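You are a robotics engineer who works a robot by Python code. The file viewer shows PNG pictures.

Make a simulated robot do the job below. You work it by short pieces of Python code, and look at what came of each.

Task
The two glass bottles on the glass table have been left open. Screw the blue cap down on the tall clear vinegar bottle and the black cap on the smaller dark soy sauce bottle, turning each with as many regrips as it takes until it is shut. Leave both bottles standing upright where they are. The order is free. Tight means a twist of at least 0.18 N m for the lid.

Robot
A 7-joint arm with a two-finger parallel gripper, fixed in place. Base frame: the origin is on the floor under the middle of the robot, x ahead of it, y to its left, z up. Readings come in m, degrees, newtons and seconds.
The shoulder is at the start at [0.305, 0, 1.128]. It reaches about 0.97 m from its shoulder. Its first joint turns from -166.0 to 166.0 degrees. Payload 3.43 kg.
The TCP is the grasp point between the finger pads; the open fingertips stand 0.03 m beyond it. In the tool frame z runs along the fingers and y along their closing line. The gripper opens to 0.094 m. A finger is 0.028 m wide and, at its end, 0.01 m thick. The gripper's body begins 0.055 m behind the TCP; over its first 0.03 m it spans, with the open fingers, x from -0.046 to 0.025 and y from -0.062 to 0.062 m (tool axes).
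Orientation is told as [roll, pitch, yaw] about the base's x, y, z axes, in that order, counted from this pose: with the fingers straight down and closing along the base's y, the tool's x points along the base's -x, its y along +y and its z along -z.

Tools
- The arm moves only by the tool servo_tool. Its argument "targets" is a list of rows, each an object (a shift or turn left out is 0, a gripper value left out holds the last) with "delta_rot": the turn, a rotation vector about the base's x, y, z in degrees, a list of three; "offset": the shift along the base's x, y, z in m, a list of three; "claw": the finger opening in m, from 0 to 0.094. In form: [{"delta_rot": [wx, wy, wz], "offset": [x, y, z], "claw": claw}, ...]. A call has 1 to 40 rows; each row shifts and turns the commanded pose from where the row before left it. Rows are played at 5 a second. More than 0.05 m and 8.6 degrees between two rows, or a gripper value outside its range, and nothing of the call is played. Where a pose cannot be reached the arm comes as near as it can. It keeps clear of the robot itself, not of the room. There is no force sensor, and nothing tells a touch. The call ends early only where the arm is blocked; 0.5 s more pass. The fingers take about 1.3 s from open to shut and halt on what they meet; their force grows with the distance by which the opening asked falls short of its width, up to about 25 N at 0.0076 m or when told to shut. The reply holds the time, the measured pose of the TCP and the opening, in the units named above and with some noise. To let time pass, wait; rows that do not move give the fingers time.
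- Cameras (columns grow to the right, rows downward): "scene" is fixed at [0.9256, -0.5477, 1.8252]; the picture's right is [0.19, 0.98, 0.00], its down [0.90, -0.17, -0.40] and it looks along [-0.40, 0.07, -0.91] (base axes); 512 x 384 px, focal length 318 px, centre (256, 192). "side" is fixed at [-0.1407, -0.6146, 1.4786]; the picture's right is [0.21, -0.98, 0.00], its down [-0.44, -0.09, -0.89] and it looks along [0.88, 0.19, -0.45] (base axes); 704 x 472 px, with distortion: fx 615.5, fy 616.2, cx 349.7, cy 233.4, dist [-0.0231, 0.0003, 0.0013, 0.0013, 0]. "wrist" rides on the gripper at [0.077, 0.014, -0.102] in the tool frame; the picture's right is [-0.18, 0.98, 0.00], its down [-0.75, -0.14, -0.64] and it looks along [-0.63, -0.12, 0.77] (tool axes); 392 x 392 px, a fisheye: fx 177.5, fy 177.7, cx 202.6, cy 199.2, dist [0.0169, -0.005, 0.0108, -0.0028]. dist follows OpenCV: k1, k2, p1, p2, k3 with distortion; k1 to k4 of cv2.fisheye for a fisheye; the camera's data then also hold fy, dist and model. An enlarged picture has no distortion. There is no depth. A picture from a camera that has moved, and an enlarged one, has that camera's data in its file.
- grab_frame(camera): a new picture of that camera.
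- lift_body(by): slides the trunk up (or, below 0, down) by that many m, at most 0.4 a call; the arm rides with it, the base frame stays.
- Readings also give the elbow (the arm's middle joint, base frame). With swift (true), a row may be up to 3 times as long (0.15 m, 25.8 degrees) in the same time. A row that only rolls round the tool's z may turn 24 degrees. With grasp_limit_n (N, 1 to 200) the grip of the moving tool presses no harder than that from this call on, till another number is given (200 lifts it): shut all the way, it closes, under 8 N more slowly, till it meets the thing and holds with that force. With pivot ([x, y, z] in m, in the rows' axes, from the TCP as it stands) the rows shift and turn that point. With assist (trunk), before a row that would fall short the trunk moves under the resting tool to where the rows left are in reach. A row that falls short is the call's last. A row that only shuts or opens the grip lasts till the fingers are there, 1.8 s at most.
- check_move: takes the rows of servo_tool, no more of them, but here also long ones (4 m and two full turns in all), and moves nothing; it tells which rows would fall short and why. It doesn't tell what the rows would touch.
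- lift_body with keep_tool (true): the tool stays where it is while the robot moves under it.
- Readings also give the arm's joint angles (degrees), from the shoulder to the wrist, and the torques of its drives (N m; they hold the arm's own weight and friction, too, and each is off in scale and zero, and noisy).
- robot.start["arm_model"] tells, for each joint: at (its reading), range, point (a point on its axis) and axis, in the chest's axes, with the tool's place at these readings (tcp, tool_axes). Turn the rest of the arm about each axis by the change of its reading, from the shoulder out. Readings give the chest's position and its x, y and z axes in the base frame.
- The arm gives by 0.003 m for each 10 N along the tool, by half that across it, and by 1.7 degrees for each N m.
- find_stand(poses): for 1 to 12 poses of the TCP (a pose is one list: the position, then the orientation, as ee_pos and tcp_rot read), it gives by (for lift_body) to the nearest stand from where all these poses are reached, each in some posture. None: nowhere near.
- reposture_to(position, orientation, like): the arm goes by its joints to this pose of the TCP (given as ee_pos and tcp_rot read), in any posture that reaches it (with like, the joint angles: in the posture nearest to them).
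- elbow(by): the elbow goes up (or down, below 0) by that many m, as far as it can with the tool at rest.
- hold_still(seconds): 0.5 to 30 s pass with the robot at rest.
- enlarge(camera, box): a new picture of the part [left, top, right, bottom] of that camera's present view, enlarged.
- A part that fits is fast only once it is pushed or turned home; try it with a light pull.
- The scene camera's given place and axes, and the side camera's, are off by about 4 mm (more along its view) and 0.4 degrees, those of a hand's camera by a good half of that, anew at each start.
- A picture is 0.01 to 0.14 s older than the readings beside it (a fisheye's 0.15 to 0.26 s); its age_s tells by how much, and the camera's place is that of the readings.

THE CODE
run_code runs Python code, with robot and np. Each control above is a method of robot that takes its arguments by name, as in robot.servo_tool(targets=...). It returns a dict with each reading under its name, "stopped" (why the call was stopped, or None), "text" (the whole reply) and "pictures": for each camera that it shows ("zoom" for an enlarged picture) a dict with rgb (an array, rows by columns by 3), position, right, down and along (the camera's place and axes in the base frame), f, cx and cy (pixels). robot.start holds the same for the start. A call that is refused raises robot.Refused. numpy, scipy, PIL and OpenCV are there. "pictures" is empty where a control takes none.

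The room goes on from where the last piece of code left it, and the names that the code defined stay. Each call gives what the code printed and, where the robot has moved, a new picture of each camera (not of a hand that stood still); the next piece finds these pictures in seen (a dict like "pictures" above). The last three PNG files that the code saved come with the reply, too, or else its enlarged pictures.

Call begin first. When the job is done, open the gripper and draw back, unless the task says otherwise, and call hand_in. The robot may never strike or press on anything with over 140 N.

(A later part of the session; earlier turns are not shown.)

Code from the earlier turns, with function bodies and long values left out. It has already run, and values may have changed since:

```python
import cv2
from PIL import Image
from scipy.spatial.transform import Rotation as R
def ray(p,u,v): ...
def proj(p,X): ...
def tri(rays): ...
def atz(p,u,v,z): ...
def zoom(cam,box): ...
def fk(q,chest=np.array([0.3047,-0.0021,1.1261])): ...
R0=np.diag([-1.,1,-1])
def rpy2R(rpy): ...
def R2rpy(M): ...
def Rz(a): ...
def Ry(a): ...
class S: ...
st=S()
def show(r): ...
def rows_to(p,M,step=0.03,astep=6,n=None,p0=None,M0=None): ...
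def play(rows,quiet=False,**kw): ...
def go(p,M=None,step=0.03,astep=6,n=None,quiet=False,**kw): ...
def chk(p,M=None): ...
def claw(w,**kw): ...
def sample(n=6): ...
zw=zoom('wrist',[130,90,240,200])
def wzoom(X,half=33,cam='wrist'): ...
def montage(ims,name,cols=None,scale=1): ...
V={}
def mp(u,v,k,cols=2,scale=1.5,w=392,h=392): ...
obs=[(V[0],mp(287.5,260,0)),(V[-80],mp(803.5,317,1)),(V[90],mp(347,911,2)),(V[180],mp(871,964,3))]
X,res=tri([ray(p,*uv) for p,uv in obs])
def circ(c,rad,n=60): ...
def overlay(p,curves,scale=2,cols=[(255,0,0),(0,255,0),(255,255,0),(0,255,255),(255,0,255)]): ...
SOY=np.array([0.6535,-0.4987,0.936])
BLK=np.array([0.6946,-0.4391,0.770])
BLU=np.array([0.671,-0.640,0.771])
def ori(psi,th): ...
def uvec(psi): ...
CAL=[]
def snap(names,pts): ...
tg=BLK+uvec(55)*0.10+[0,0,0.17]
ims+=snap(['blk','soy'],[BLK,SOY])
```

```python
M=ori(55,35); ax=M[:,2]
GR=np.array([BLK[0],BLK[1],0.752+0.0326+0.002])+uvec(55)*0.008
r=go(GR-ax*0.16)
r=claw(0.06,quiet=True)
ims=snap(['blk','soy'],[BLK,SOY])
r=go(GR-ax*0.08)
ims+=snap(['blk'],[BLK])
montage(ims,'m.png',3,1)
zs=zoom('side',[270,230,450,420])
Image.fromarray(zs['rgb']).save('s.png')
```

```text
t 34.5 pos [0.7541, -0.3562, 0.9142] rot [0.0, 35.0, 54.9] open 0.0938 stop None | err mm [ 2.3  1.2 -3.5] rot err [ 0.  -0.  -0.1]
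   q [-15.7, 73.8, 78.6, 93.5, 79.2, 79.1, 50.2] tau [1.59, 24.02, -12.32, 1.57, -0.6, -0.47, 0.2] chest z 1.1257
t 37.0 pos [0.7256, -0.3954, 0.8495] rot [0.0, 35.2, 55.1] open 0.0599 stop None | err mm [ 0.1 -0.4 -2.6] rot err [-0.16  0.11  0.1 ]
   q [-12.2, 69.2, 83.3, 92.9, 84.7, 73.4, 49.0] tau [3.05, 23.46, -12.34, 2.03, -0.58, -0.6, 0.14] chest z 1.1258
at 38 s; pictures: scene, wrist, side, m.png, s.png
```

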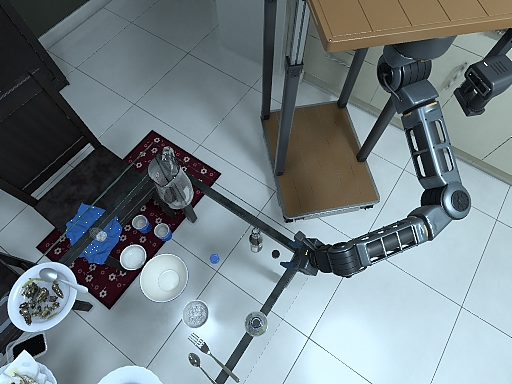

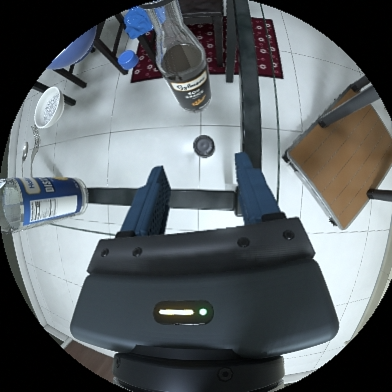

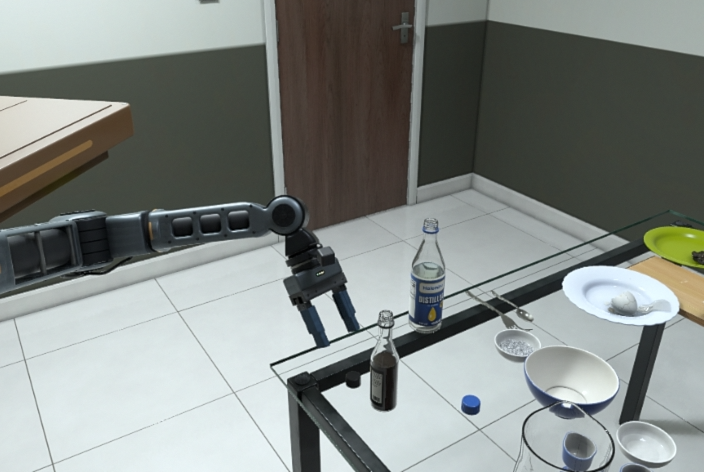

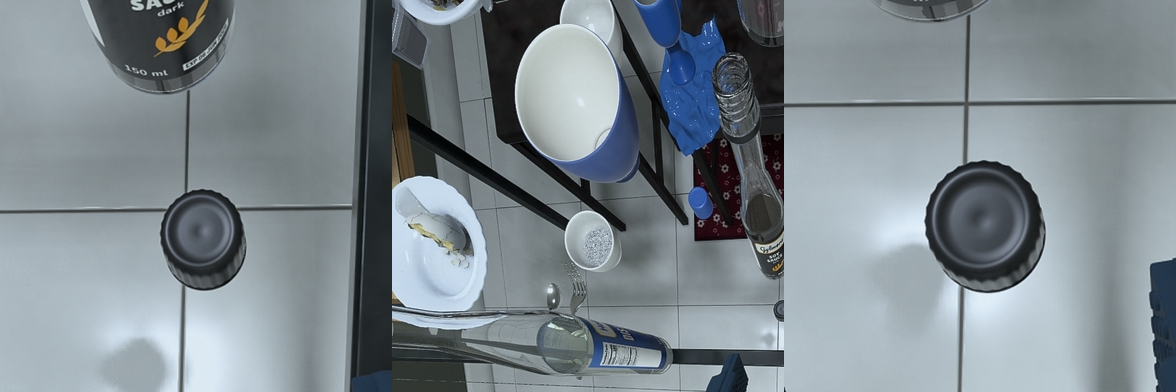

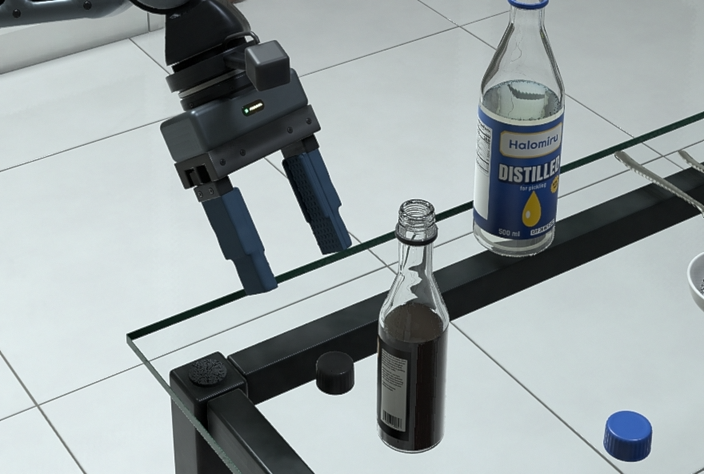

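```python
from scipy.optimize import least_squares
from scipy.spatial import ConvexHull
def blob(p,uv,thr=None,blue=False):
    im=p['rgb'].astype(float)
    if blue: m=((im[...,2]-im[...,0])>38).astype(np.uint8)
    else:
        g=im.mean(2); m=(g<(thr or 105)).astype(np.uint8)
    m=cv2.morphologyEx(m,cv2.MORPH_OPEN,np.ones((5,5),np.uint8))
    cs,_=cv2.findContours(m,cv2.RETR_EXTERNAL,cv2.CHAIN_APPROX_NONE)
    c=min(cs,key=lambda c:-cv2.pointPolygonTest(c,(float(uv[0]),float(uv[1])),True))
    return c[:,0].astype(float)
def corr(p,c):
    # c: 3 shifts (camera axes, m) and 3 turns (camera axes, rad)
    B=np.stack([p['right'],p['down'],p['along']],1)
    q=dict(p); q['position']=p['position']+B@c[:3]; B2=B@R.from_rotvec(c[3:6]).as_matrix()
    q['right'],q['down'],q['along']=B2.T; return q
def capmodel(top,r,h,axis=None,ch=0.0015):
    top=np.array(top)
    pts=np.vstack([circ([0,0,0],r-ch,72),circ([0,0,-ch],r,72),circ([0,0,-h],r,72)])
    if axis is not None:
        v=np.cross([0,0,1.],axis); pts=R.from_rotvec(v).apply(pts)
    return pts+top
def hull_d(uv,pts):
    H=ConvexHull(uv); return (pts@H.equations[:,:2].T+H.equations[:,2]).max(1)+0.5
BO=[(CAL[i][1],blob(CAL[i][1],uv)[::3]) for i,uv in [(0,(190,231)),(3,(201,226)),(4,(191,218)),(6,(201,225)),(8,(197,214))]]
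BO.append((zw,blob(zw,(311,181))))
SO=[(p,np.array(uv)) for p,uv in obs]+[(CAL[5][1],np.array([204,252.])),(CAL[7][1],np.array([339,72.])),(zw,np.array([218.,226]))]
UO=[(V[-80],np.array(mp(913,529,1))),(zw,np.array([77.,199])),(CAL[2][1],np.array([150.,237])),(CAL[5][1],np.array([94.,320]))]
def resid(x):
    c=x[:6];o=[]
    for p,b in BO:
        d=hull_d(proj(corr(p,c),capmodel(x[6:9],x[9],x[10])),b); o.append(d/np.sqrt(len(b))*np.sqrt(2)*1000/p['f']/2.5)
    for p,uv in SO: o.append((proj(corr(p,c),x[11:14])[0]-uv)*1000/p['f']/3)
    for p,uv in UO: o.append((proj(corr(p,c),x[14:17])[0]-uv)*1000/p['f']/3)
    o.append(c[:3]/0.002);o.append(c[3:6]/np.radians(0.25))
    o.append([(x[10]-0.018)/0.003])
    return np.concatenate(o)
x0=np.r_[np.zeros(6),BLK,0.0125,0.018,SOY,BLU]
sol=least_squares(resid,x0,x_scale=1e-3,loss='soft_l1')
x=sol.x; sd=np.sqrt(np.diag(np.linalg.inv(sol.jac.T@sol.jac)))
print('cam',x[:3]*1000,np.degrees(x[3:6]),'blk',x[6:11],'soy',x[11:14],'blu',x[14:17],sol.cost);print(sd*1000)
for p,uv in SO: print('soy',proj(corr(p,x[:6]),x[11:14])[0]-uv)
for p,uv in UO: print('blu',proj(corr(p,x[:6]),x[14:17])[0]-uv)
montage([overlay(corr(p,x[:6]),[capmodel(x[6:9],x[9],x[10])[::2]],1) for p,b in BO],'m.png',3)
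```

```text
cam [ 1.1597 -0.0869 -3.9715] [ 0.1642  0.1729 -0.333 ] blk [ 0.6924 -0.4378  0.7679  0.0125  0.0189] soy [ 0.653  -0.4986  0.9336] blu [ 0.6721 -0.6451  0.7639] 24.635989702102286
[0.4929 1.2366 1.9433 2.0699 2.209  3.5466 0.4028 0.4191 1.9112 0.3173 2.6818 0.3207 0.3375 1.4399 0.9625 2.0109 2.5789]
soy [-3.6104  0.2883]
soy [ 0.6386 -3.2673]
soy [ 0.7664 -0.7982]
soy [-0.383   4.0762]
soy [2.891  0.9896]
soy [-0.6158 -0.006 ]
soy [0.3589 0.2158]
blu [ 1.6561 -1.5709]
blu [-1.7721  0.404 ]
blu [-0.1679  0.723 ]
blu [-0.1202  0.1481]
at 38 s; pictures: m.png
```

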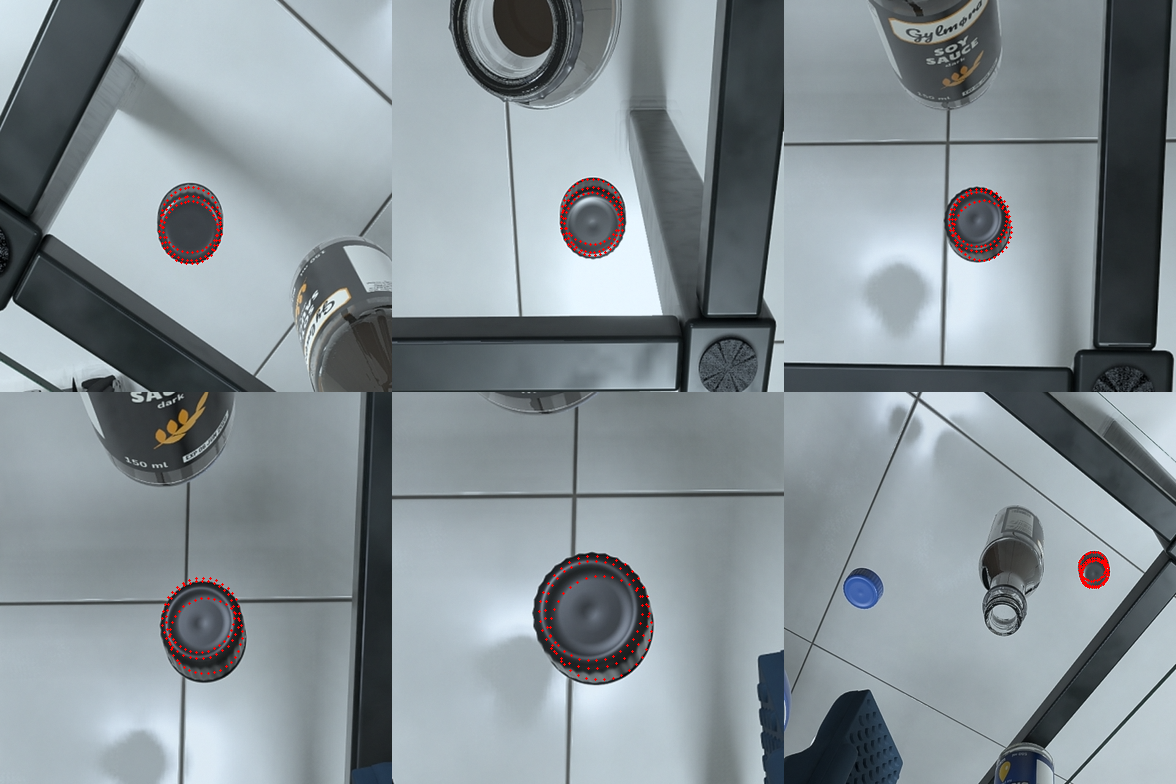

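```python
from scipy.ndimage import map_coordinates, gaussian_filter
def edges(p,uv,rng=9,blue=False,n=60):
    im=p['rgb'].astype(float)
    g=gaussian_filter(-(im[...,2]-im[...,0]) if blue else im.mean(2),0.7)
    H=ConvexHull(uv); hv=uv[H.vertices]; hv=np.vstack([hv,hv[:1]])
    s=np.r_[0,np.cumsum(np.linalg.norm(np.diff(hv,axis=0),axis=1))]
    ss=np.linspace(0,s[-1],n,endpoint=False); pts=np.stack([np.interp(ss,s,hv[:,0]),np.interp(ss,s,hv[:,1])],1)
    c=pts.mean(0); out=[]; t=np.arange(-rng,rng+0.01,0.25)
    for q in pts:
        k=np.argmax(H.equations[:,:2]@q+H.equations[:,2]); nrm=H.equations[k,:2]
        L=q+t[:,None]*nrm; pr=map_coordinates(g,[L[:,1],L[:,0]],order=1,mode='nearest'); d=np.gradient(pr)
        pk=[i for i in range(1,len(d)-1) if d[i]>=d[i-1] and d[i]>=d[i+1] and d[i]>0.5*d.max() and d[i]>1.5]
        if pk: out.append(L[pk[-1]])
    return np.array(out)
def hull_d(uv,pts):
    H=ConvexHull(uv); return (pts@H.equations[:,:2].T+H.equations[:,2]).max(1)
def resid(x):
    c=x[:6];o=[]
    for p,b in BO:
        d=hull_d(proj(corr(p,c),capmodel(x[6:9],x[9],x[10])),b); o.append(d/np.sqrt(len(b))*np.sqrt(2)*1000/p['f']/1.5)
    for p,uv in SO: o.append((proj(corr(p,c),x[11:14])[0]-uv)*1000/p['f']/3)
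    for p,uv in UO: o.append((proj(corr(p,c),x[14:17])[0]-uv)*1000/p['f']/3)
    o.append(c[:3]/0.002);o.append(c[3:6]/np.radians(0.25))
    o.append([(x[10]-0.018)/0.003])
    return np.concatenate(o)
for it in range(2):
    BO=[(p,edges(p,proj(corr(p,x[:6]),capmodel(x[6:9],x[9],x[10])),8 if it==0 else 5)) for p,b in BO]
    sol=least_squares(resid,x,x_scale=1e-3,loss='soft_l1',f_scale=0.5); x=sol.x
sd=np.sqrt(np.diag(np.linalg.inv(sol.jac.T@sol.jac)))
print('cam',x[:3]*1000,np.degrees(x[3:6]),'blk',x[6:11],'soy',x[11:14],'blu',x[14:17],sol.cost);print(sd*1000)
for p,uv in SO: print('soy',proj(corr(p,x[:6]),x[11:14])[0]-uv)
for p,uv in UO: print('blu',proj(corr(p,x[:6]),x[14:17])[0]-uv)
ims=[]
for p,b in BO:
    im=overlay(corr(p,x[:6]),[capmodel(x[6:9],x[9],x[10])[::2]],2)
    for u,v in b: cv2.circle(im,(int(u*2+1),int(v*2+1)),1,(0,255,0),-1)
    c=(b.mean(0)*2).astype(int); c=np.clip(c,170,784-170); ims.append(im[c[1]-170:c[1]+170,c[0]-170:c[0]+170])
montage(ims,'m.png',3)
```

```text
cam [ 1.3119  1.2662 -6.7144] [ 0.1542  0.2105 -0.5074] blk [ 0.6932 -0.4376  0.7656  0.0137  0.0181] soy [ 0.653  -0.4988  0.9355] blu [ 0.6727 -0.6468  0.7635] 13.22289713617295
[0.4661 1.3422 2.1045 2.1683 1.9254 3.3442 0.2877 0.2819 1.4645 0.2568 2.2365 0.3454 0.3865 1.5818 1.0433 2.3109 2.8051]
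soy [-4.8936  1.3002]
soy [ 0.0782 -1.9764]
soy [-0.1655 -0.5529]
soy [-0.5298  4.5197]
soy [ 3.0924 -0.5826]
soy [-0.1135  0.0839]
soy [0.1999 0.4208]
blu [ 2.0167 -1.5081]
blu [-2.0082  0.0881]
blu [-0.1841  0.3957]
blu [-0.1689 -0.0685]
at 38 s; pictures: m.png
```

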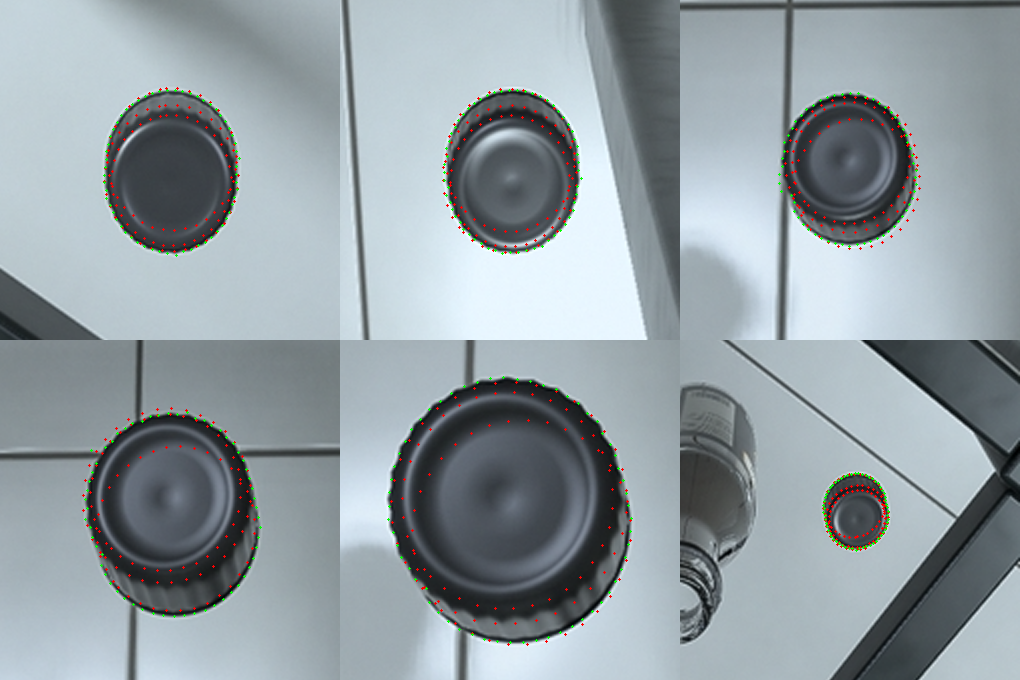

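```python
CC=np.r_[np.array([1.25,0.6,-5.0])/1000,np.radians([0.16,0.19,-0.42])]
BLK=np.array([0.693,-0.4377,0.767]); SOY=np.array([0.653,-0.4987,0.935])
def meas(): return np.array(st.last['ee_pos']), rpy2R(st.last['tcp_rot'])
def gom(p,M=None,step=0.02,astep=6,fix=1,quiet=False,n=None):
    # go so that the measured TCP is at p
    p=np.array(p,float); e=meas()[0]-st.p
    if np.linalg.norm(e)>0.008: print('large err',e)
    r=go(p-e,M,step,astep,n=n,quiet=True)
    for i in range(fix):
        e=meas()[0]-p
        if np.abs(e).max()<0.0004: break
        r=go(st.p-e,n=1,quiet=True)
    if not quiet: show(r); print('   to target mm',np.round((meas()[0]-p)*1000,1))
    return r
GR=np.array([BLK[0],BLK[1],0.750+0.0326+0.002])+uvec(55)*0.009
r=gom(GR-ax*0.03)
zs=zoom('side',[290,260,430,420]); g=robot.grab_frame(camera='wrist')['pictures']['wrist']
Image.fromarray(zs['rgb']).save('s.png')
zw1=zoom('wrist',[140,110,270,240]); montage([overlay(corr(zw1,CC),[capmodel(BLK,0.0135,0.018)[::2]])],'m.png')
```

```text
t 39.3 pos [0.7088, -0.4174, 0.8103] rot [0.0, 35.0, 55.1] open 0.0599 stop None | err mm [-0.6  0.4 -2. ] rot err [ 0.  -0.   0.1]
   q [-9.9, 65.5, 85.2, 91.4, 88.7, 70.7, 48.9] tau [2.03, 23.27, -11.95, 2.48, -0.61, -0.56, 0.23] chest z 1.1266
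   to target mm [ 0.8 -1.2  1.1]
at 39 s; pictures: scene, wrist, side, s.png, m.png
```

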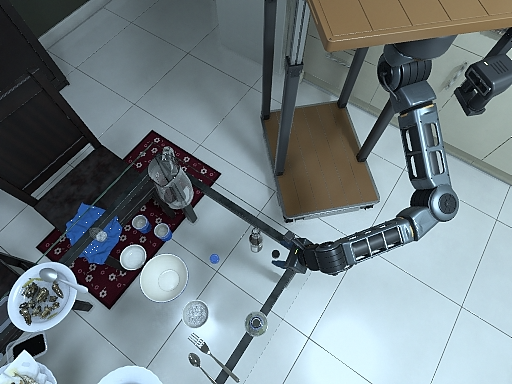

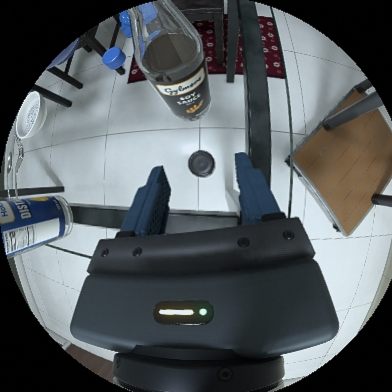

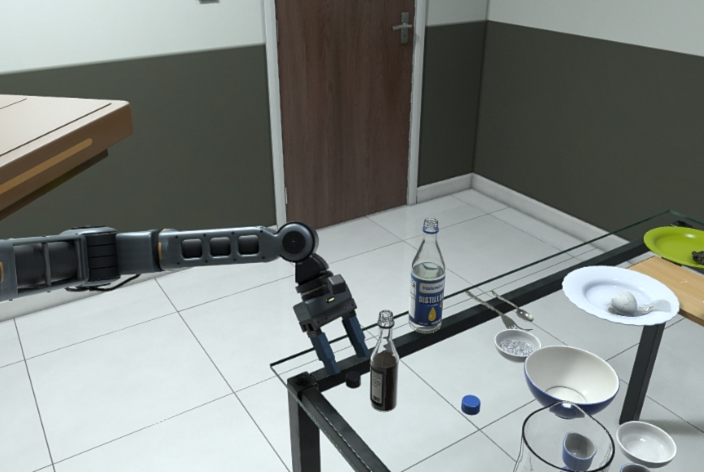

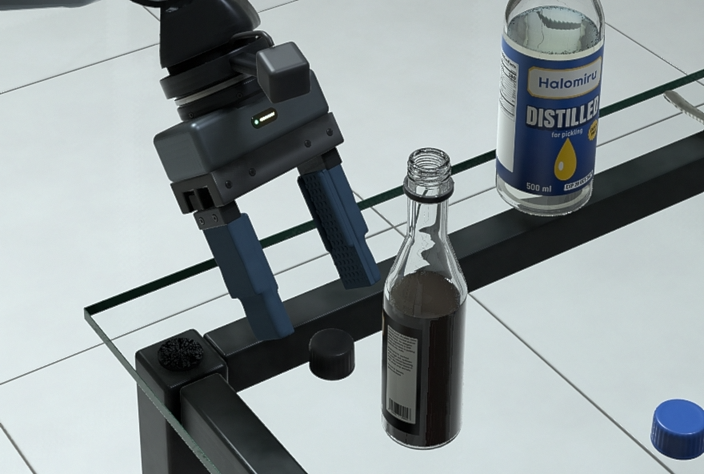

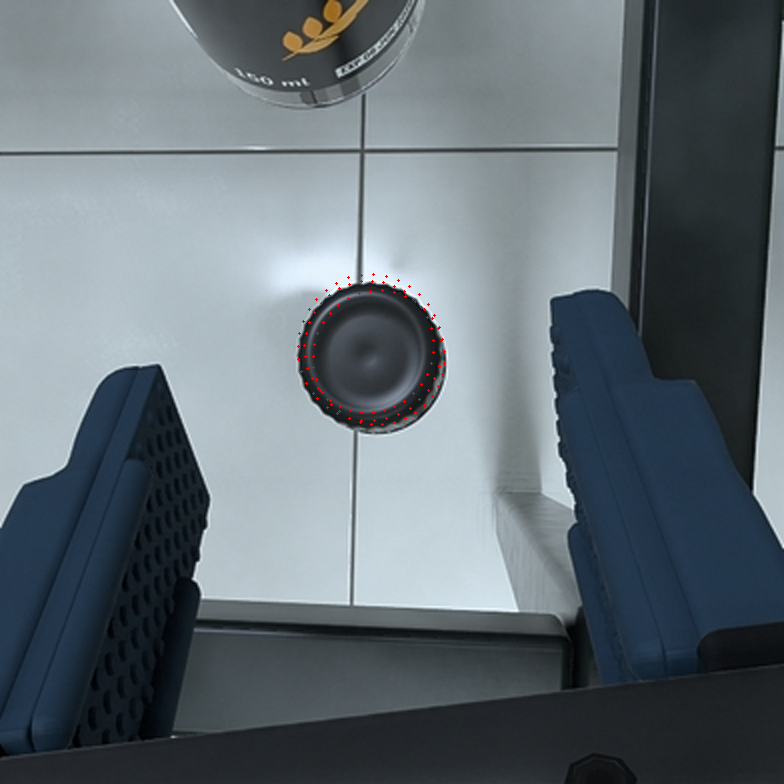

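```python
def line(a,b,n=15): return np.linspace(a,b,n)
def fingers(p,M,w,hw=0.014):
    out=[]
    for s in (-1,1):
        y=s*w/2
        pts=np.vstack([line([hw,y,-0.02],[hw,y,0.03]),line([hw,y,0.03],[-hw,y,0.03]),line([-hw,y,0.03],[-hw,y,-0.02])])
        out.append(p+pts@M.T)
    return out
pm,Mm=meas()
zs=zoom('side',[305,325,385,405])
zl=zoom('wrist',[135,150,200,215]); zr=zoom('wrist',[210,140,275,205])
montage([overlay(corr(zl,CC),fingers(pm,Mm,0.06),1.5),overlay(corr(zr,CC),fingers(pm,Mm,0.06),1.5)],'m.png')
montage([overlay(zs,fingers(pm,Mm,0.06)+[capmodel(BLK,0.0135,0.018)[::2]],1.5)],'s.png')
```

```text
at 39 s; pictures: m.png, s.png
```

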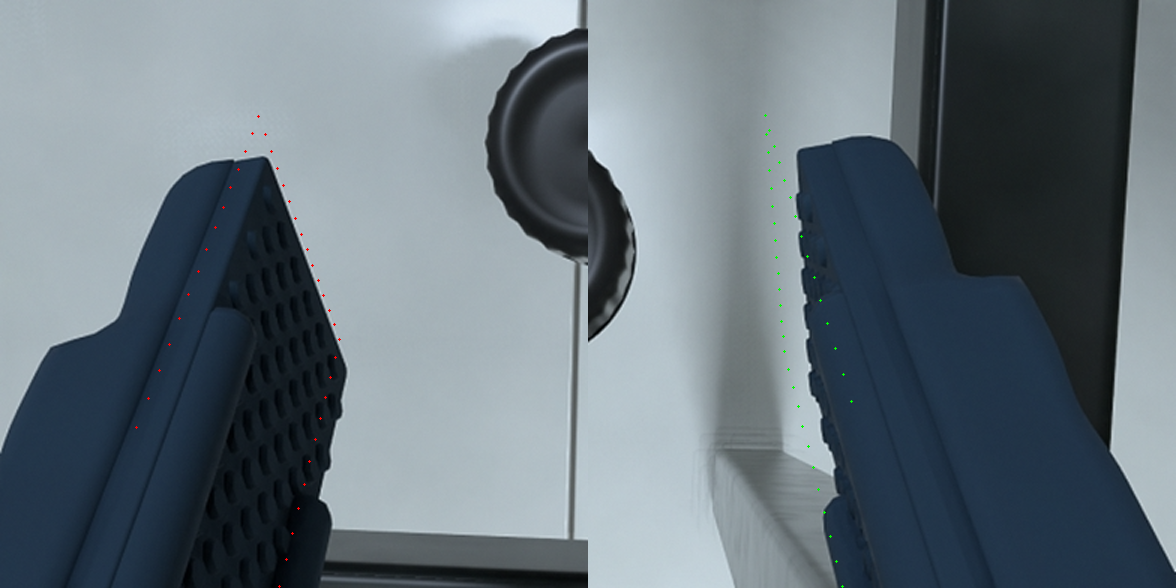

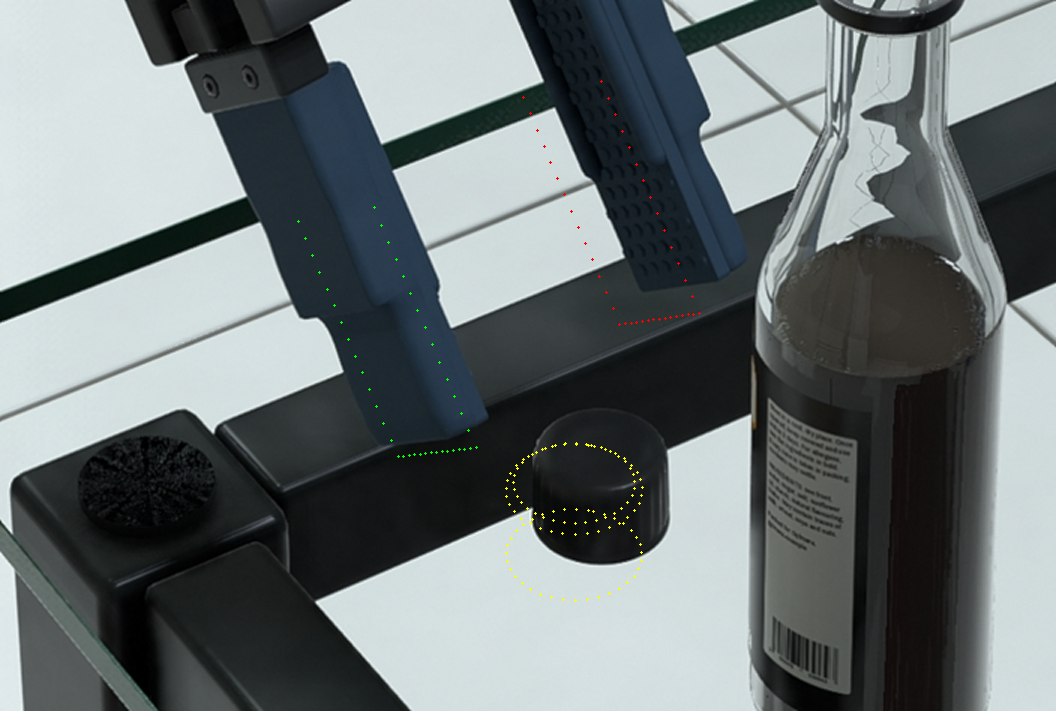

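```python
r=gom(GR+uvec(55)*0.0005,step=0.008)
zs=zoom('side',[305,325,385,405]); zw1=zoom('wrist',[140,130,270,260])
r=play([{'claw':0.04},{'claw':0.0}],grasp_limit_n=15)
r=robot.hold_still(seconds=0.7); st.last=r; show(r)
zs2=zoom('side',[305,325,385,405]); zw2=zoom('wrist',[140,130,270,260])
montage([zs,zs2],'s.png');montage([zw1,zw2],'m.png',scale=1.4)
```

```text
t 41.1 pos [0.6985, -0.4307, 0.7844] rot [0.0, 35.0, 55.1] open 0.0599 stop None | err mm [-0.6  0.9 -0.6] rot err [ 0.  -0.   0.1]
   q [-8.2, 63.8, 86.7, 89.8, 90.5, 68.5, 49.1] tau [1.93, 22.41, -12.06, 2.76, -0.63, -0.58, 0.17] chest z 1.1266
   to target mm [ 0.1 -0.8 -0.2]
t 43.1 pos [0.6981, -0.4307, 0.7845] rot [0.0, 35.0, 55.1] open 0.0268 stop None | err mm [-1.   0.9 -0.5] rot err [ 0.  -0.   0.1]
   q [-8.2, 63.8, 86.7, 89.8, 90.5, 68.5, 49.1] tau [1.83, 21.19, -11.23, 2.51, -0.69, -0.3, 0.26] chest z 1.1267
t 43.8 pos [0.6981, -0.4307, 0.7845] rot [0.0, 35.2, 55.1] open 0.0266 stop None | err mm [-1.   0.9 -0.5] rot err [-0.16  0.11  0.1 ]
   q [-8.2, 63.8, 86.7, 89.8, 90.5, 68.5, 49.1] tau [2.56, 21.51, -10.36, 2.11, -0.5, -0.22, 0.2] chest z 1.1267
at 44 s; pictures: scene, wrist, side, s.png, m.png
```

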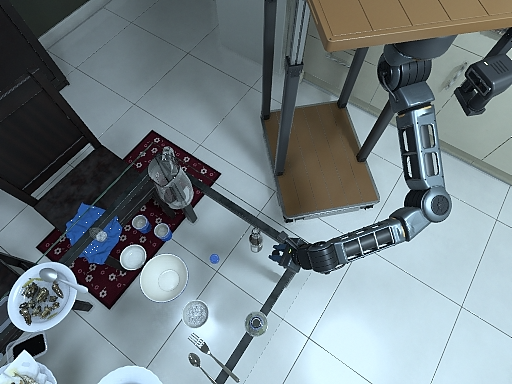

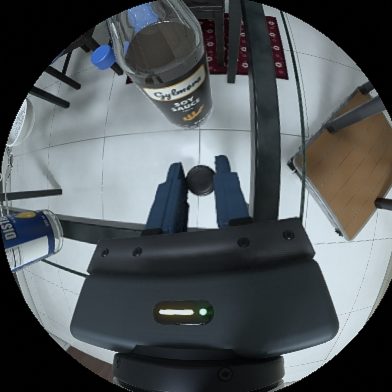

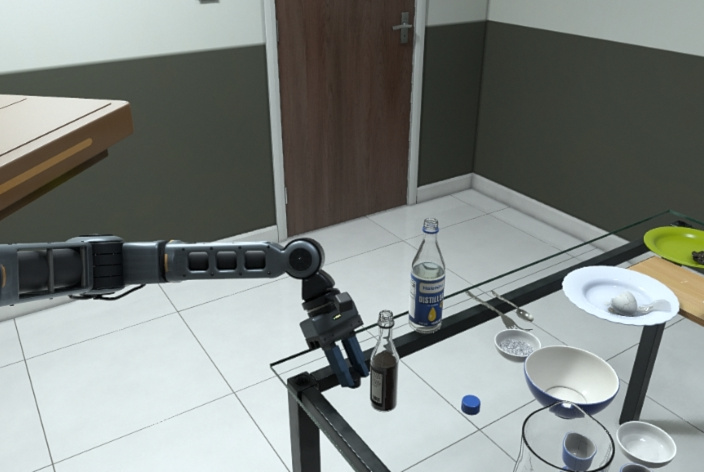

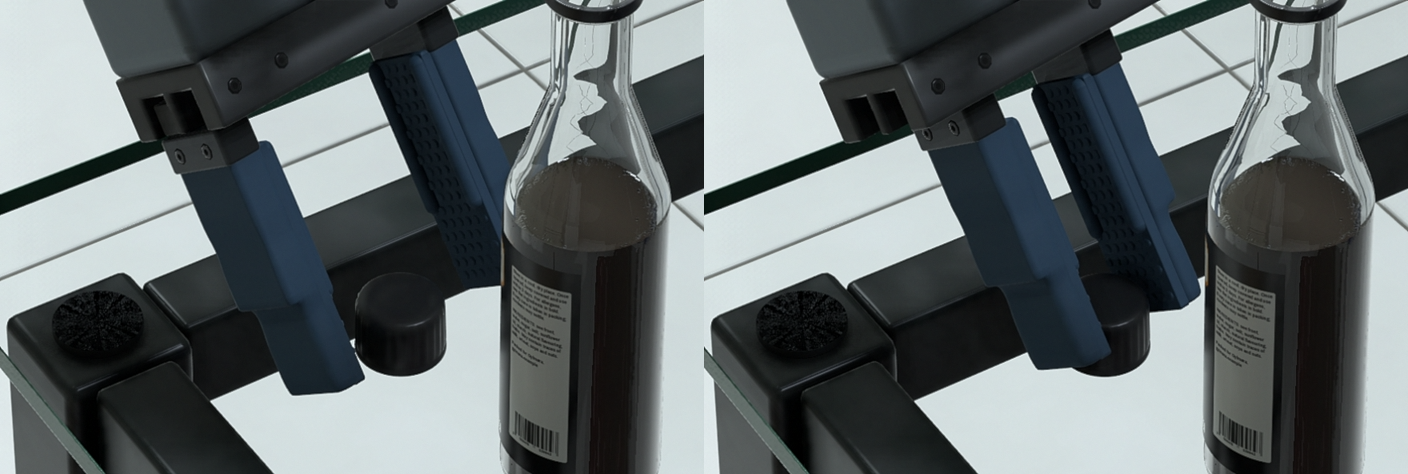

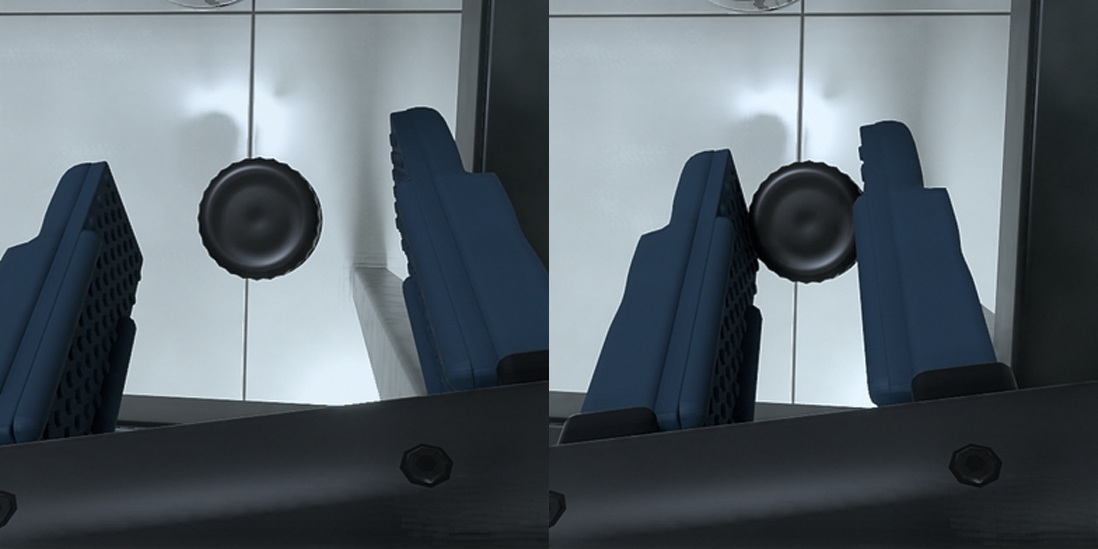

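```python
p0=st.p.copy()
r=go(p0+[0,0,0.012],n=2)
zw3=zoom('wrist',[140,130,270,260])
d=np.array([0.748,-0.455,0])-np.array([BLK[0],BLK[1],0])
r=go(st.p+d,step=0.015)
r=gom(np.array([0.6981,-0.4307,0.7850])+d,n=3)
zw4=zoom('wrist',[140,130,270,260])
montage([zw2,zw3,zw4],'m.png')
zs=zoom('side',[305,305,385,385]);Image.fromarray(zs['rgb']).save('s.png')
```

```text
t 44.7 pos [0.6996, -0.4298, 0.7965] rot [0.1, 35.1, 55.2] open 0.0266 stop None | err mm [ 0.5  1.8 -0.5] rot err [-0.04  0.12  0.14]
   q [-8.2, 64.7, 86.1, 90.5, 89.9, 69.1, 48.3] tau [1.85, 22.15, -11.56, 2.73, -0.57, -0.59, 0.19] chest z 1.1266
t 46.0 pos [0.7549, -0.4477, 0.7963] rot [0.1, 35.1, 55.1] open 0.0266 stop None | err mm [ 0.8  1.2 -0.7] rot err [-0.04  0.12  0.04]
   q [-2.7, 66.7, 82.7, 76.8, 85.4, 70.7, 57.4] tau [1.07, 25.68, -11.01, 2.45, -0.63, -0.53, 0.17] chest z 1.1266
t 47.6 pos [0.7542, -0.4472, 0.7843] rot [0.1, 35.1, 55.1] open 0.0266 stop None | err mm [ 1.1  2.  -2.3] rot err [-0.04  0.12  0.04]
   q [-2.6, 65.9, 83.2, 76.2, 85.8, 70.1, 58.0] tau [2.31, 25.27, -11.71, 2.01, -0.8, -0.45, 0.18] chest z 1.1266
   to target mm [ 1.1  0.8 -0.7]
at 48 s; pictures: scene, wrist, side, m.png, s.png
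```

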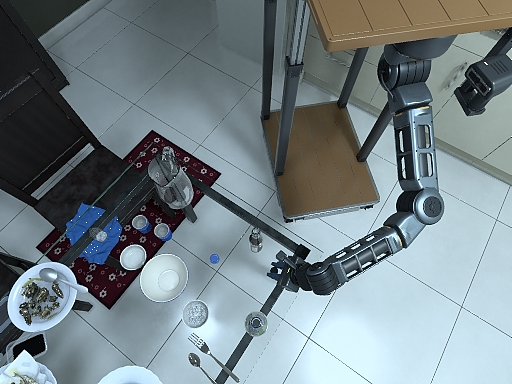

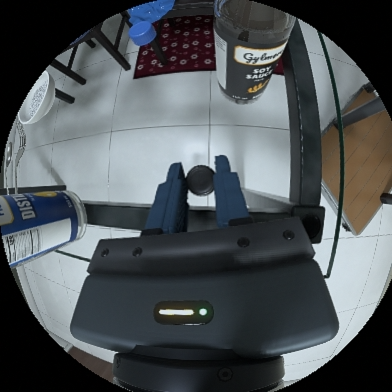

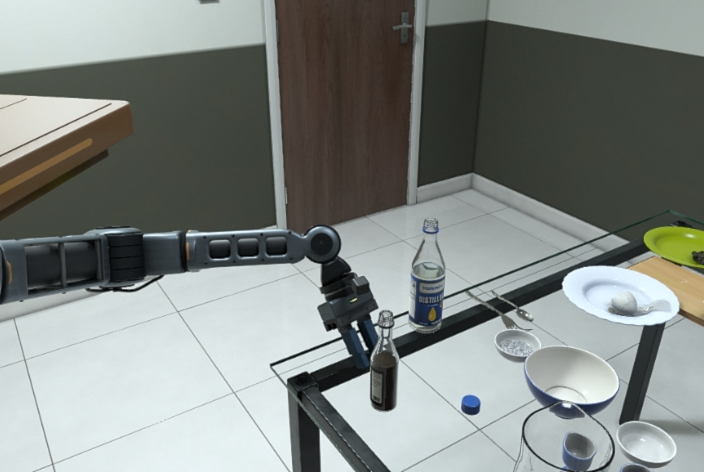

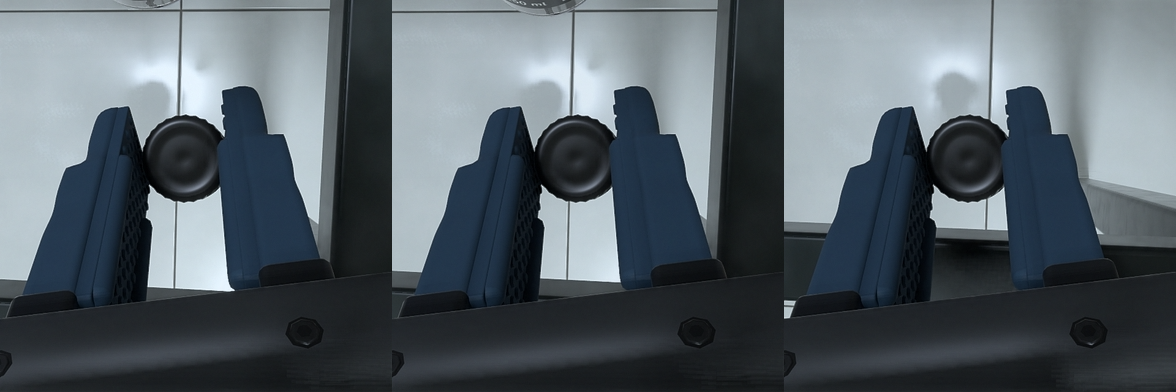

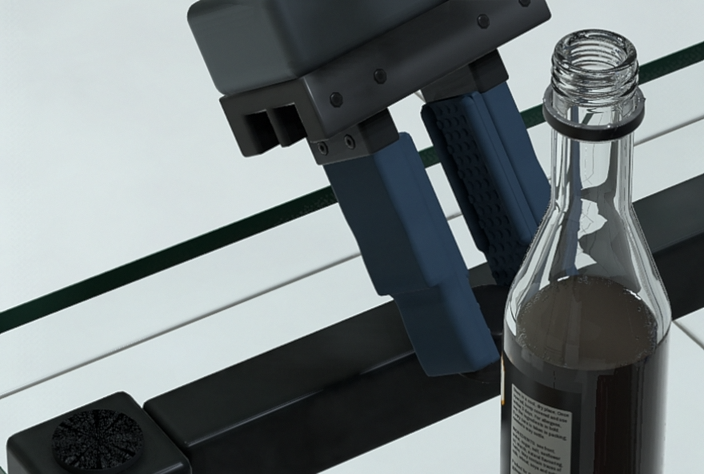

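```python
r=play([{'claw':0.034},{'claw':0.05}])
r=go(st.p-ax*0.08,step=0.02)
BLK=np.array([0.7495,-0.4538,0.767])
r=go([BLK[0]+0.02,BLK[1]+0.03,1.0])
r=go([BLK[0],BLK[1],1.0],ori(55,0))
rows=[{'delta_rot':[0,0,145/10]} for i in range(10)]
print(robot.check_move(targets=rows)['text'])
r=play(rows)
r=gom([BLK[0],BLK[1],0.85],step=0.03)
robot.hold_still(seconds=0.6)
pz=wzoom(BLK)
def fitcap(p,X,r,h,blue=False,fixz=True,c=None):
    q=corr(p,CC if c is None else c); X=np.array(X,float)
    for rng in (14,7,4):
        b=edges(p,proj(q,capmodel(X,r,h)),rng,blue)
        s=least_squares(lambda v: hull_d(proj(q,capmodel([v[0],v[1],X[2]],v[2],h)),b),[X[0],X[1],r],x_scale=1e-3,loss='soft_l1')
        X=np.array([s.x[0],s.x[1],X[2]]);r=s.x[2]
    return X,r,overlay(q,[capmodel(X,r,h)[::2]],1.5)
X,rr,im=fitcap(pz,BLK,0.0135,0.018);print(X,rr);montage([im],'m.png')
```

```text
t 49.0 pos [0.754, -0.4477, 0.7848] rot [0.1, 35.1, 55.1] open 0.05 stop None | err mm [ 0.9  1.5 -1.8] rot err [-0.04  0.12  0.04]
   q [-2.6, 65.9, 83.2, 76.2, 85.7, 70.1, 58.0] tau [1.94, 24.77, -11.52, 2.36, -0.6, -0.44, 0.21] chest z 1.1266
t 50.2 pos [0.7806, -0.4109, 0.8497] rot [0.0, 35.1, 55.1] open 0.05 stop None | err mm [ 1.2  0.7 -2.4] rot err [-0.08  0.06  0.1 ]
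   q [-7.0, 70.6, 80.5, 79.4, 81.7, 75.4, 57.6] tau [2.44, 25.02, -12.48, 1.58, -0.81, -0.4, 0.22] chest z 1.1266
t 51.6 pos [0.769, -0.4224, 1.0004] rot [0.1, 35.1, 55.3] open 0.05 stop None | err mm [-0.5  1.4  0.4] rot err [-0.04  0.12  0.24]
   q [-4.9, 81.1, 72.5, 82.4, 75.1, 82.7, 48.3] tau [1.38, 25.61, -11.97, 0.42, -0.7, -0.54, 0.16] chest z 1.1282
t 53.3 pos [0.75, -0.4528, 0.999] rot [0.1, 0.1, 55.1] open 0.05 stop None | err mm [ 0.5  1.  -1. ] rot err [-0.02  0.14  0.1 ]
   q [8.6, 95.5, 85.9, 78.7, 85.3, 95.0, 37.3] tau [1.66, 26.36, -12.02, -1.88, -0.24, -0.2, 0.24] chest z 1.1282
every row is in reach
t 55.8 pos [0.7506, -0.4538, 0.9982] rot [-0.1, 0.0, -159.7] open 0.05 stop None | err mm [ 1.1  0.  -1.8] rot err [0.09 0.03 0.3 ]
   q [8.6, 99.3, 90.8, 78.4, 80.8, 91.1, -107.3] tau [2.16, 26.95, -11.84, -3.03, -0.2, 0.03, 0.19] chest z 1.1257
t 58.2 pos [0.7493, -0.4542, 0.8503] rot [0.0, 0.1, -159.8] open 0.05 stop None | err mm [ 0.8  2.  -1.1] rot err [ 0.03 -0.09  0.2 ]
   q [9.1, 89.3, 98.6, 78.9, 89.0, 81.4, -108.1] tau [1.91, 26.54, -11.65, -2.28, 0.01, -0.13, 0.11] chest z 1.1194
   to target mm [-0.2 -0.4  0.3]
[ 0.7468 -0.455   0.767 ] 0.013735152406051932
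at 59 s; pictures: scene, wrist, side, m.png
```

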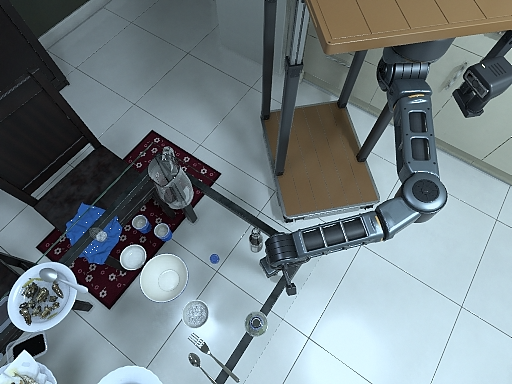

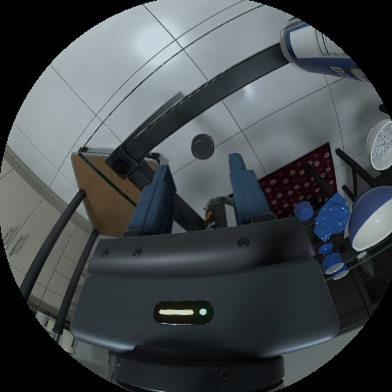

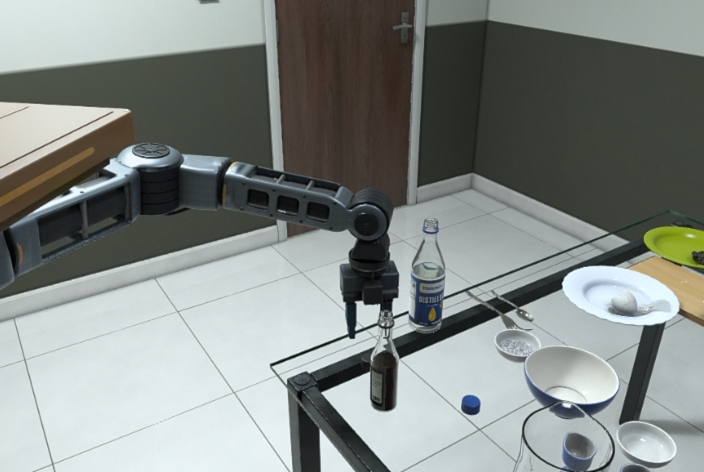

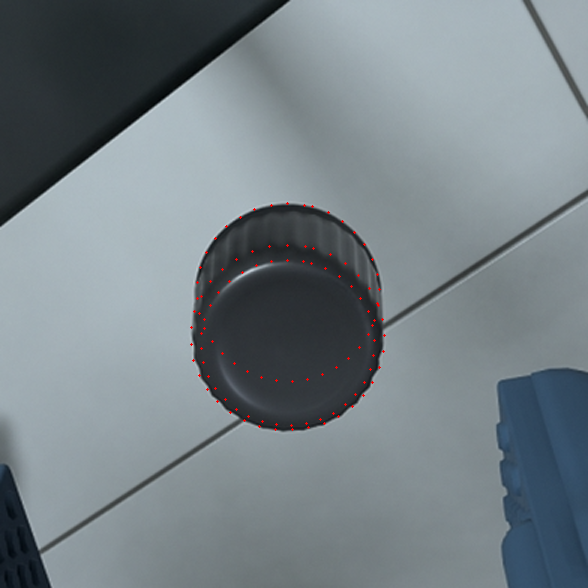

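```python
pzA=pz
r=play([{'delta_rot':[0,0,-90/8]} for i in range(8)])
robot.hold_still(seconds=0.6)
pzB=wzoom(BLK)
X,rr,im=fitcap(pzB,BLK,0.0135,0.018);print(X,rr)
r=play([{'delta_rot':[0,0,90/8]} for i in range(8)])
r=gom([0.748,-0.4545,0.805])
robot.hold_still(seconds=0.6)
pzC=wzoom(BLK)
X2,rr,im2=fitcap(pzC,BLK,0.0135,0.018);print(X2,rr)
montage([im,im2],'m.png')
```

```text
t 60.8 pos [0.7495, -0.4547, 0.8507] rot [0.0, 0.0, 109.8] open 0.05 stop None | err mm [ 1.   1.5 -0.7] rot err [-0.  -0.  -0.2]
   q [9.1, 89.4, 98.6, 79.0, 89.1, 81.4, -17.9] tau [2.22, 27.49, -11.7, -1.95, -0.15, -0.02, 0.17] chest z 1.1194
[ 0.7475 -0.4555  0.767 ] 0.013553010521204082
t 63.5 pos [0.7492, -0.4543, 0.8501] rot [0.0, -0.1, -159.7] open 0.05 stop None | err mm [ 0.7  1.9 -1.3] rot err [-0.03  0.09  0.3 ]
   q [9.3, 89.1, 98.6, 78.7, 89.2, 81.4, -108.3] tau [2.34, 27.34, -11.52, -1.8, -0.13, 0.0, 0.2] chest z 1.1205
t 64.9 pos [0.7477, -0.4546, 0.805] rot [-0.1, -0.1, -159.9] open 0.05 stop None | err mm [-0.7  1.4 -1.3] rot err [0.06 0.13 0.1 ]
   q [9.8, 85.9, 101.0, 77.3, 91.7, 78.4, -107.8] tau [1.64, 26.74, -11.55, -1.4, -0.25, -0.09, 0.23] chest z 1.1205
   to target mm [-0.3 -0.1  0. ]
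[ 0.7455 -0.4555  0.767 ] 0.013886351837256474
at 66 s; pictures: scene, wrist, side, m.png
```

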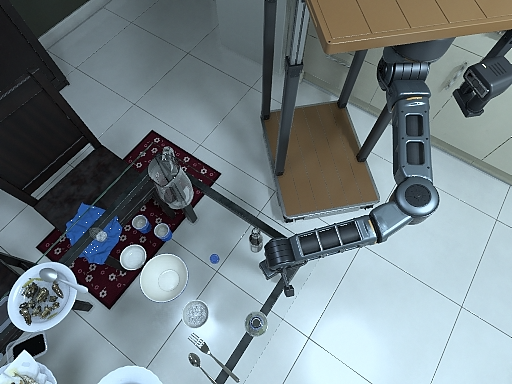

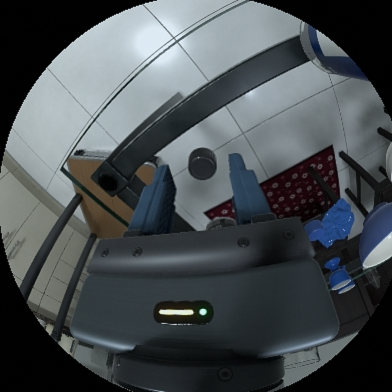

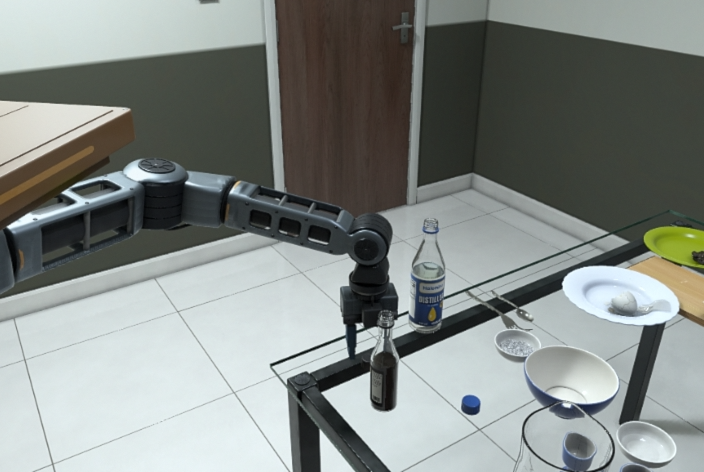

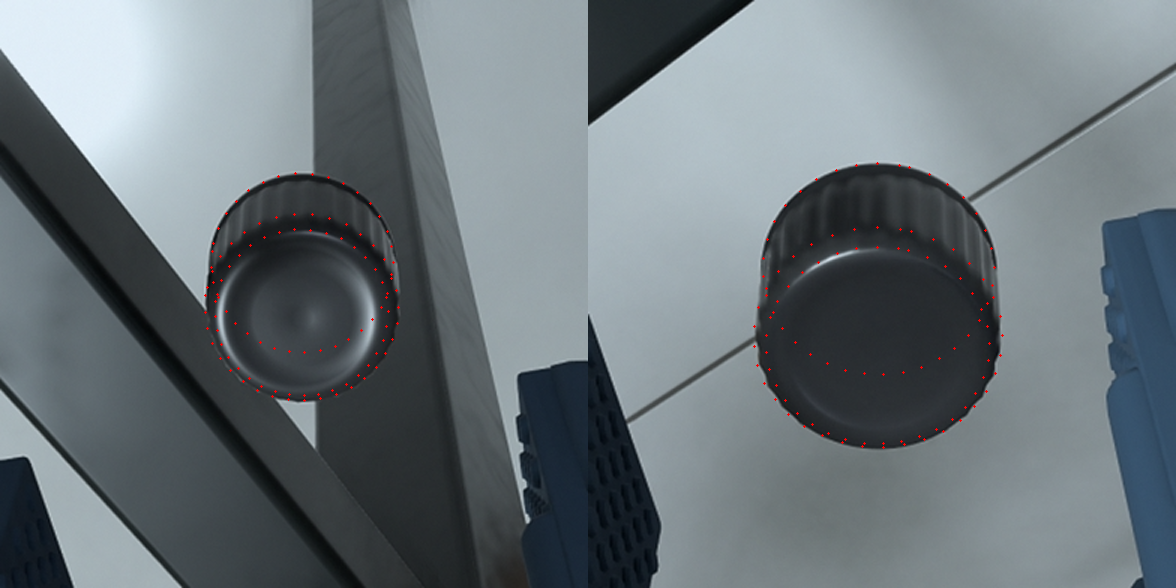

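```python
r=gom([0.7473,-0.4552,0.7835],step=0.008)
pzD=wzoom(np.array([0.7473,-0.4552,0.76]),40)
r=play([{'claw':0.036},{'claw':0.0}],grasp_limit_n=200)
r=robot.hold_still(seconds=0.7); st.last=r; show(r)
zgrip=r['ee_pos'][2]
pzE=wzoom(np.array([0.7473,-0.4552,0.76]),40)
r=go(st.p+[0,0,0.03],n=3)
r=go([st.p[0],st.p[1],1.0])
robot.hold_still(seconds=0.6)
pm,Mm=meas()
pzF=wzoom(pm+[0,0,-0.024],40)
montage([pzD,pzE,pzF],'m.png')
zs=wzoom(pm+[0,0,-0.024],40,'side');Image.fromarray(zs['rgb']).save('s.png')
```

```text
t 66.7 pos [0.7476, -0.4549, 0.7837] rot [-0.1, -0.1, -159.8] open 0.05 stop None | err mm [ 0.   2.  -1.1] rot err [0.06 0.13 0.2 ]
   q [10.3, 84.3, 102.0, 76.1, 92.8, 77.0, -107.5] tau [1.34, 27.23, -11.74, -0.97, -0.11, -0.08, 0.19] chest z 1.1205
   to target mm [0.3 0.3 0.2]
t 68.1 pos [0.7471, -0.4568, 0.7864] rot [-0.2, -0.2, -159.8] open 0.0268 stop None | err mm [-0.5  0.1  1.6] rot err [0.12 0.26 0.2 ]
   q [10.4, 84.3, 102.0, 76.0, 92.7, 77.1, -107.4] tau [2.08, 26.79, -11.35, -1.19, -0.1, -0.11, 0.2] chest z 1.1205
t 68.8 pos [0.7471, -0.4567, 0.7864] rot [-0.2, -0.2, -159.8] open 0.0268 stop None | err mm [-0.5  0.2  1.6] rot err [0.12 0.26 0.2 ]
   q [10.4, 84.3, 102.0, 76.0, 92.7, 77.1, -107.4] tau [2.0, 26.87, -11.61, -1.37, -0.14, -0.11, 0.22] chest z 1.1205
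t 69.8 pos [0.7485, -0.4551, 0.8144] rot [-0.2, -0.1, -159.8] open 0.028 stop None | err mm [ 0.9  1.8 -0.4] rot err [0.15 0.16 0.2 ]
   q [9.8, 86.6, 100.6, 77.6, 91.0, 79.0, -107.9] tau [2.0, 27.1, -11.42, -0.99, -0.25, 0.01, 0.12] chest z 1.1205
t 71.7 pos [0.7488, -0.4546, 0.9998] rot [-0.2, -0.2, -159.9] open 0.0267 stop None | err mm [ 1.2  2.3 -0.2] rot err [0.12 0.26 0.1 ]
   q [8.9, 100.4, 91.1, 78.2, 79.5, 91.1, -107.3] tau [2.1, 25.83, -12.25, -2.88, 0.0, -0.21, 0.23] chest z 1.1205
at 72 s; pictures: scene, wrist, side, m.png, s.png
```

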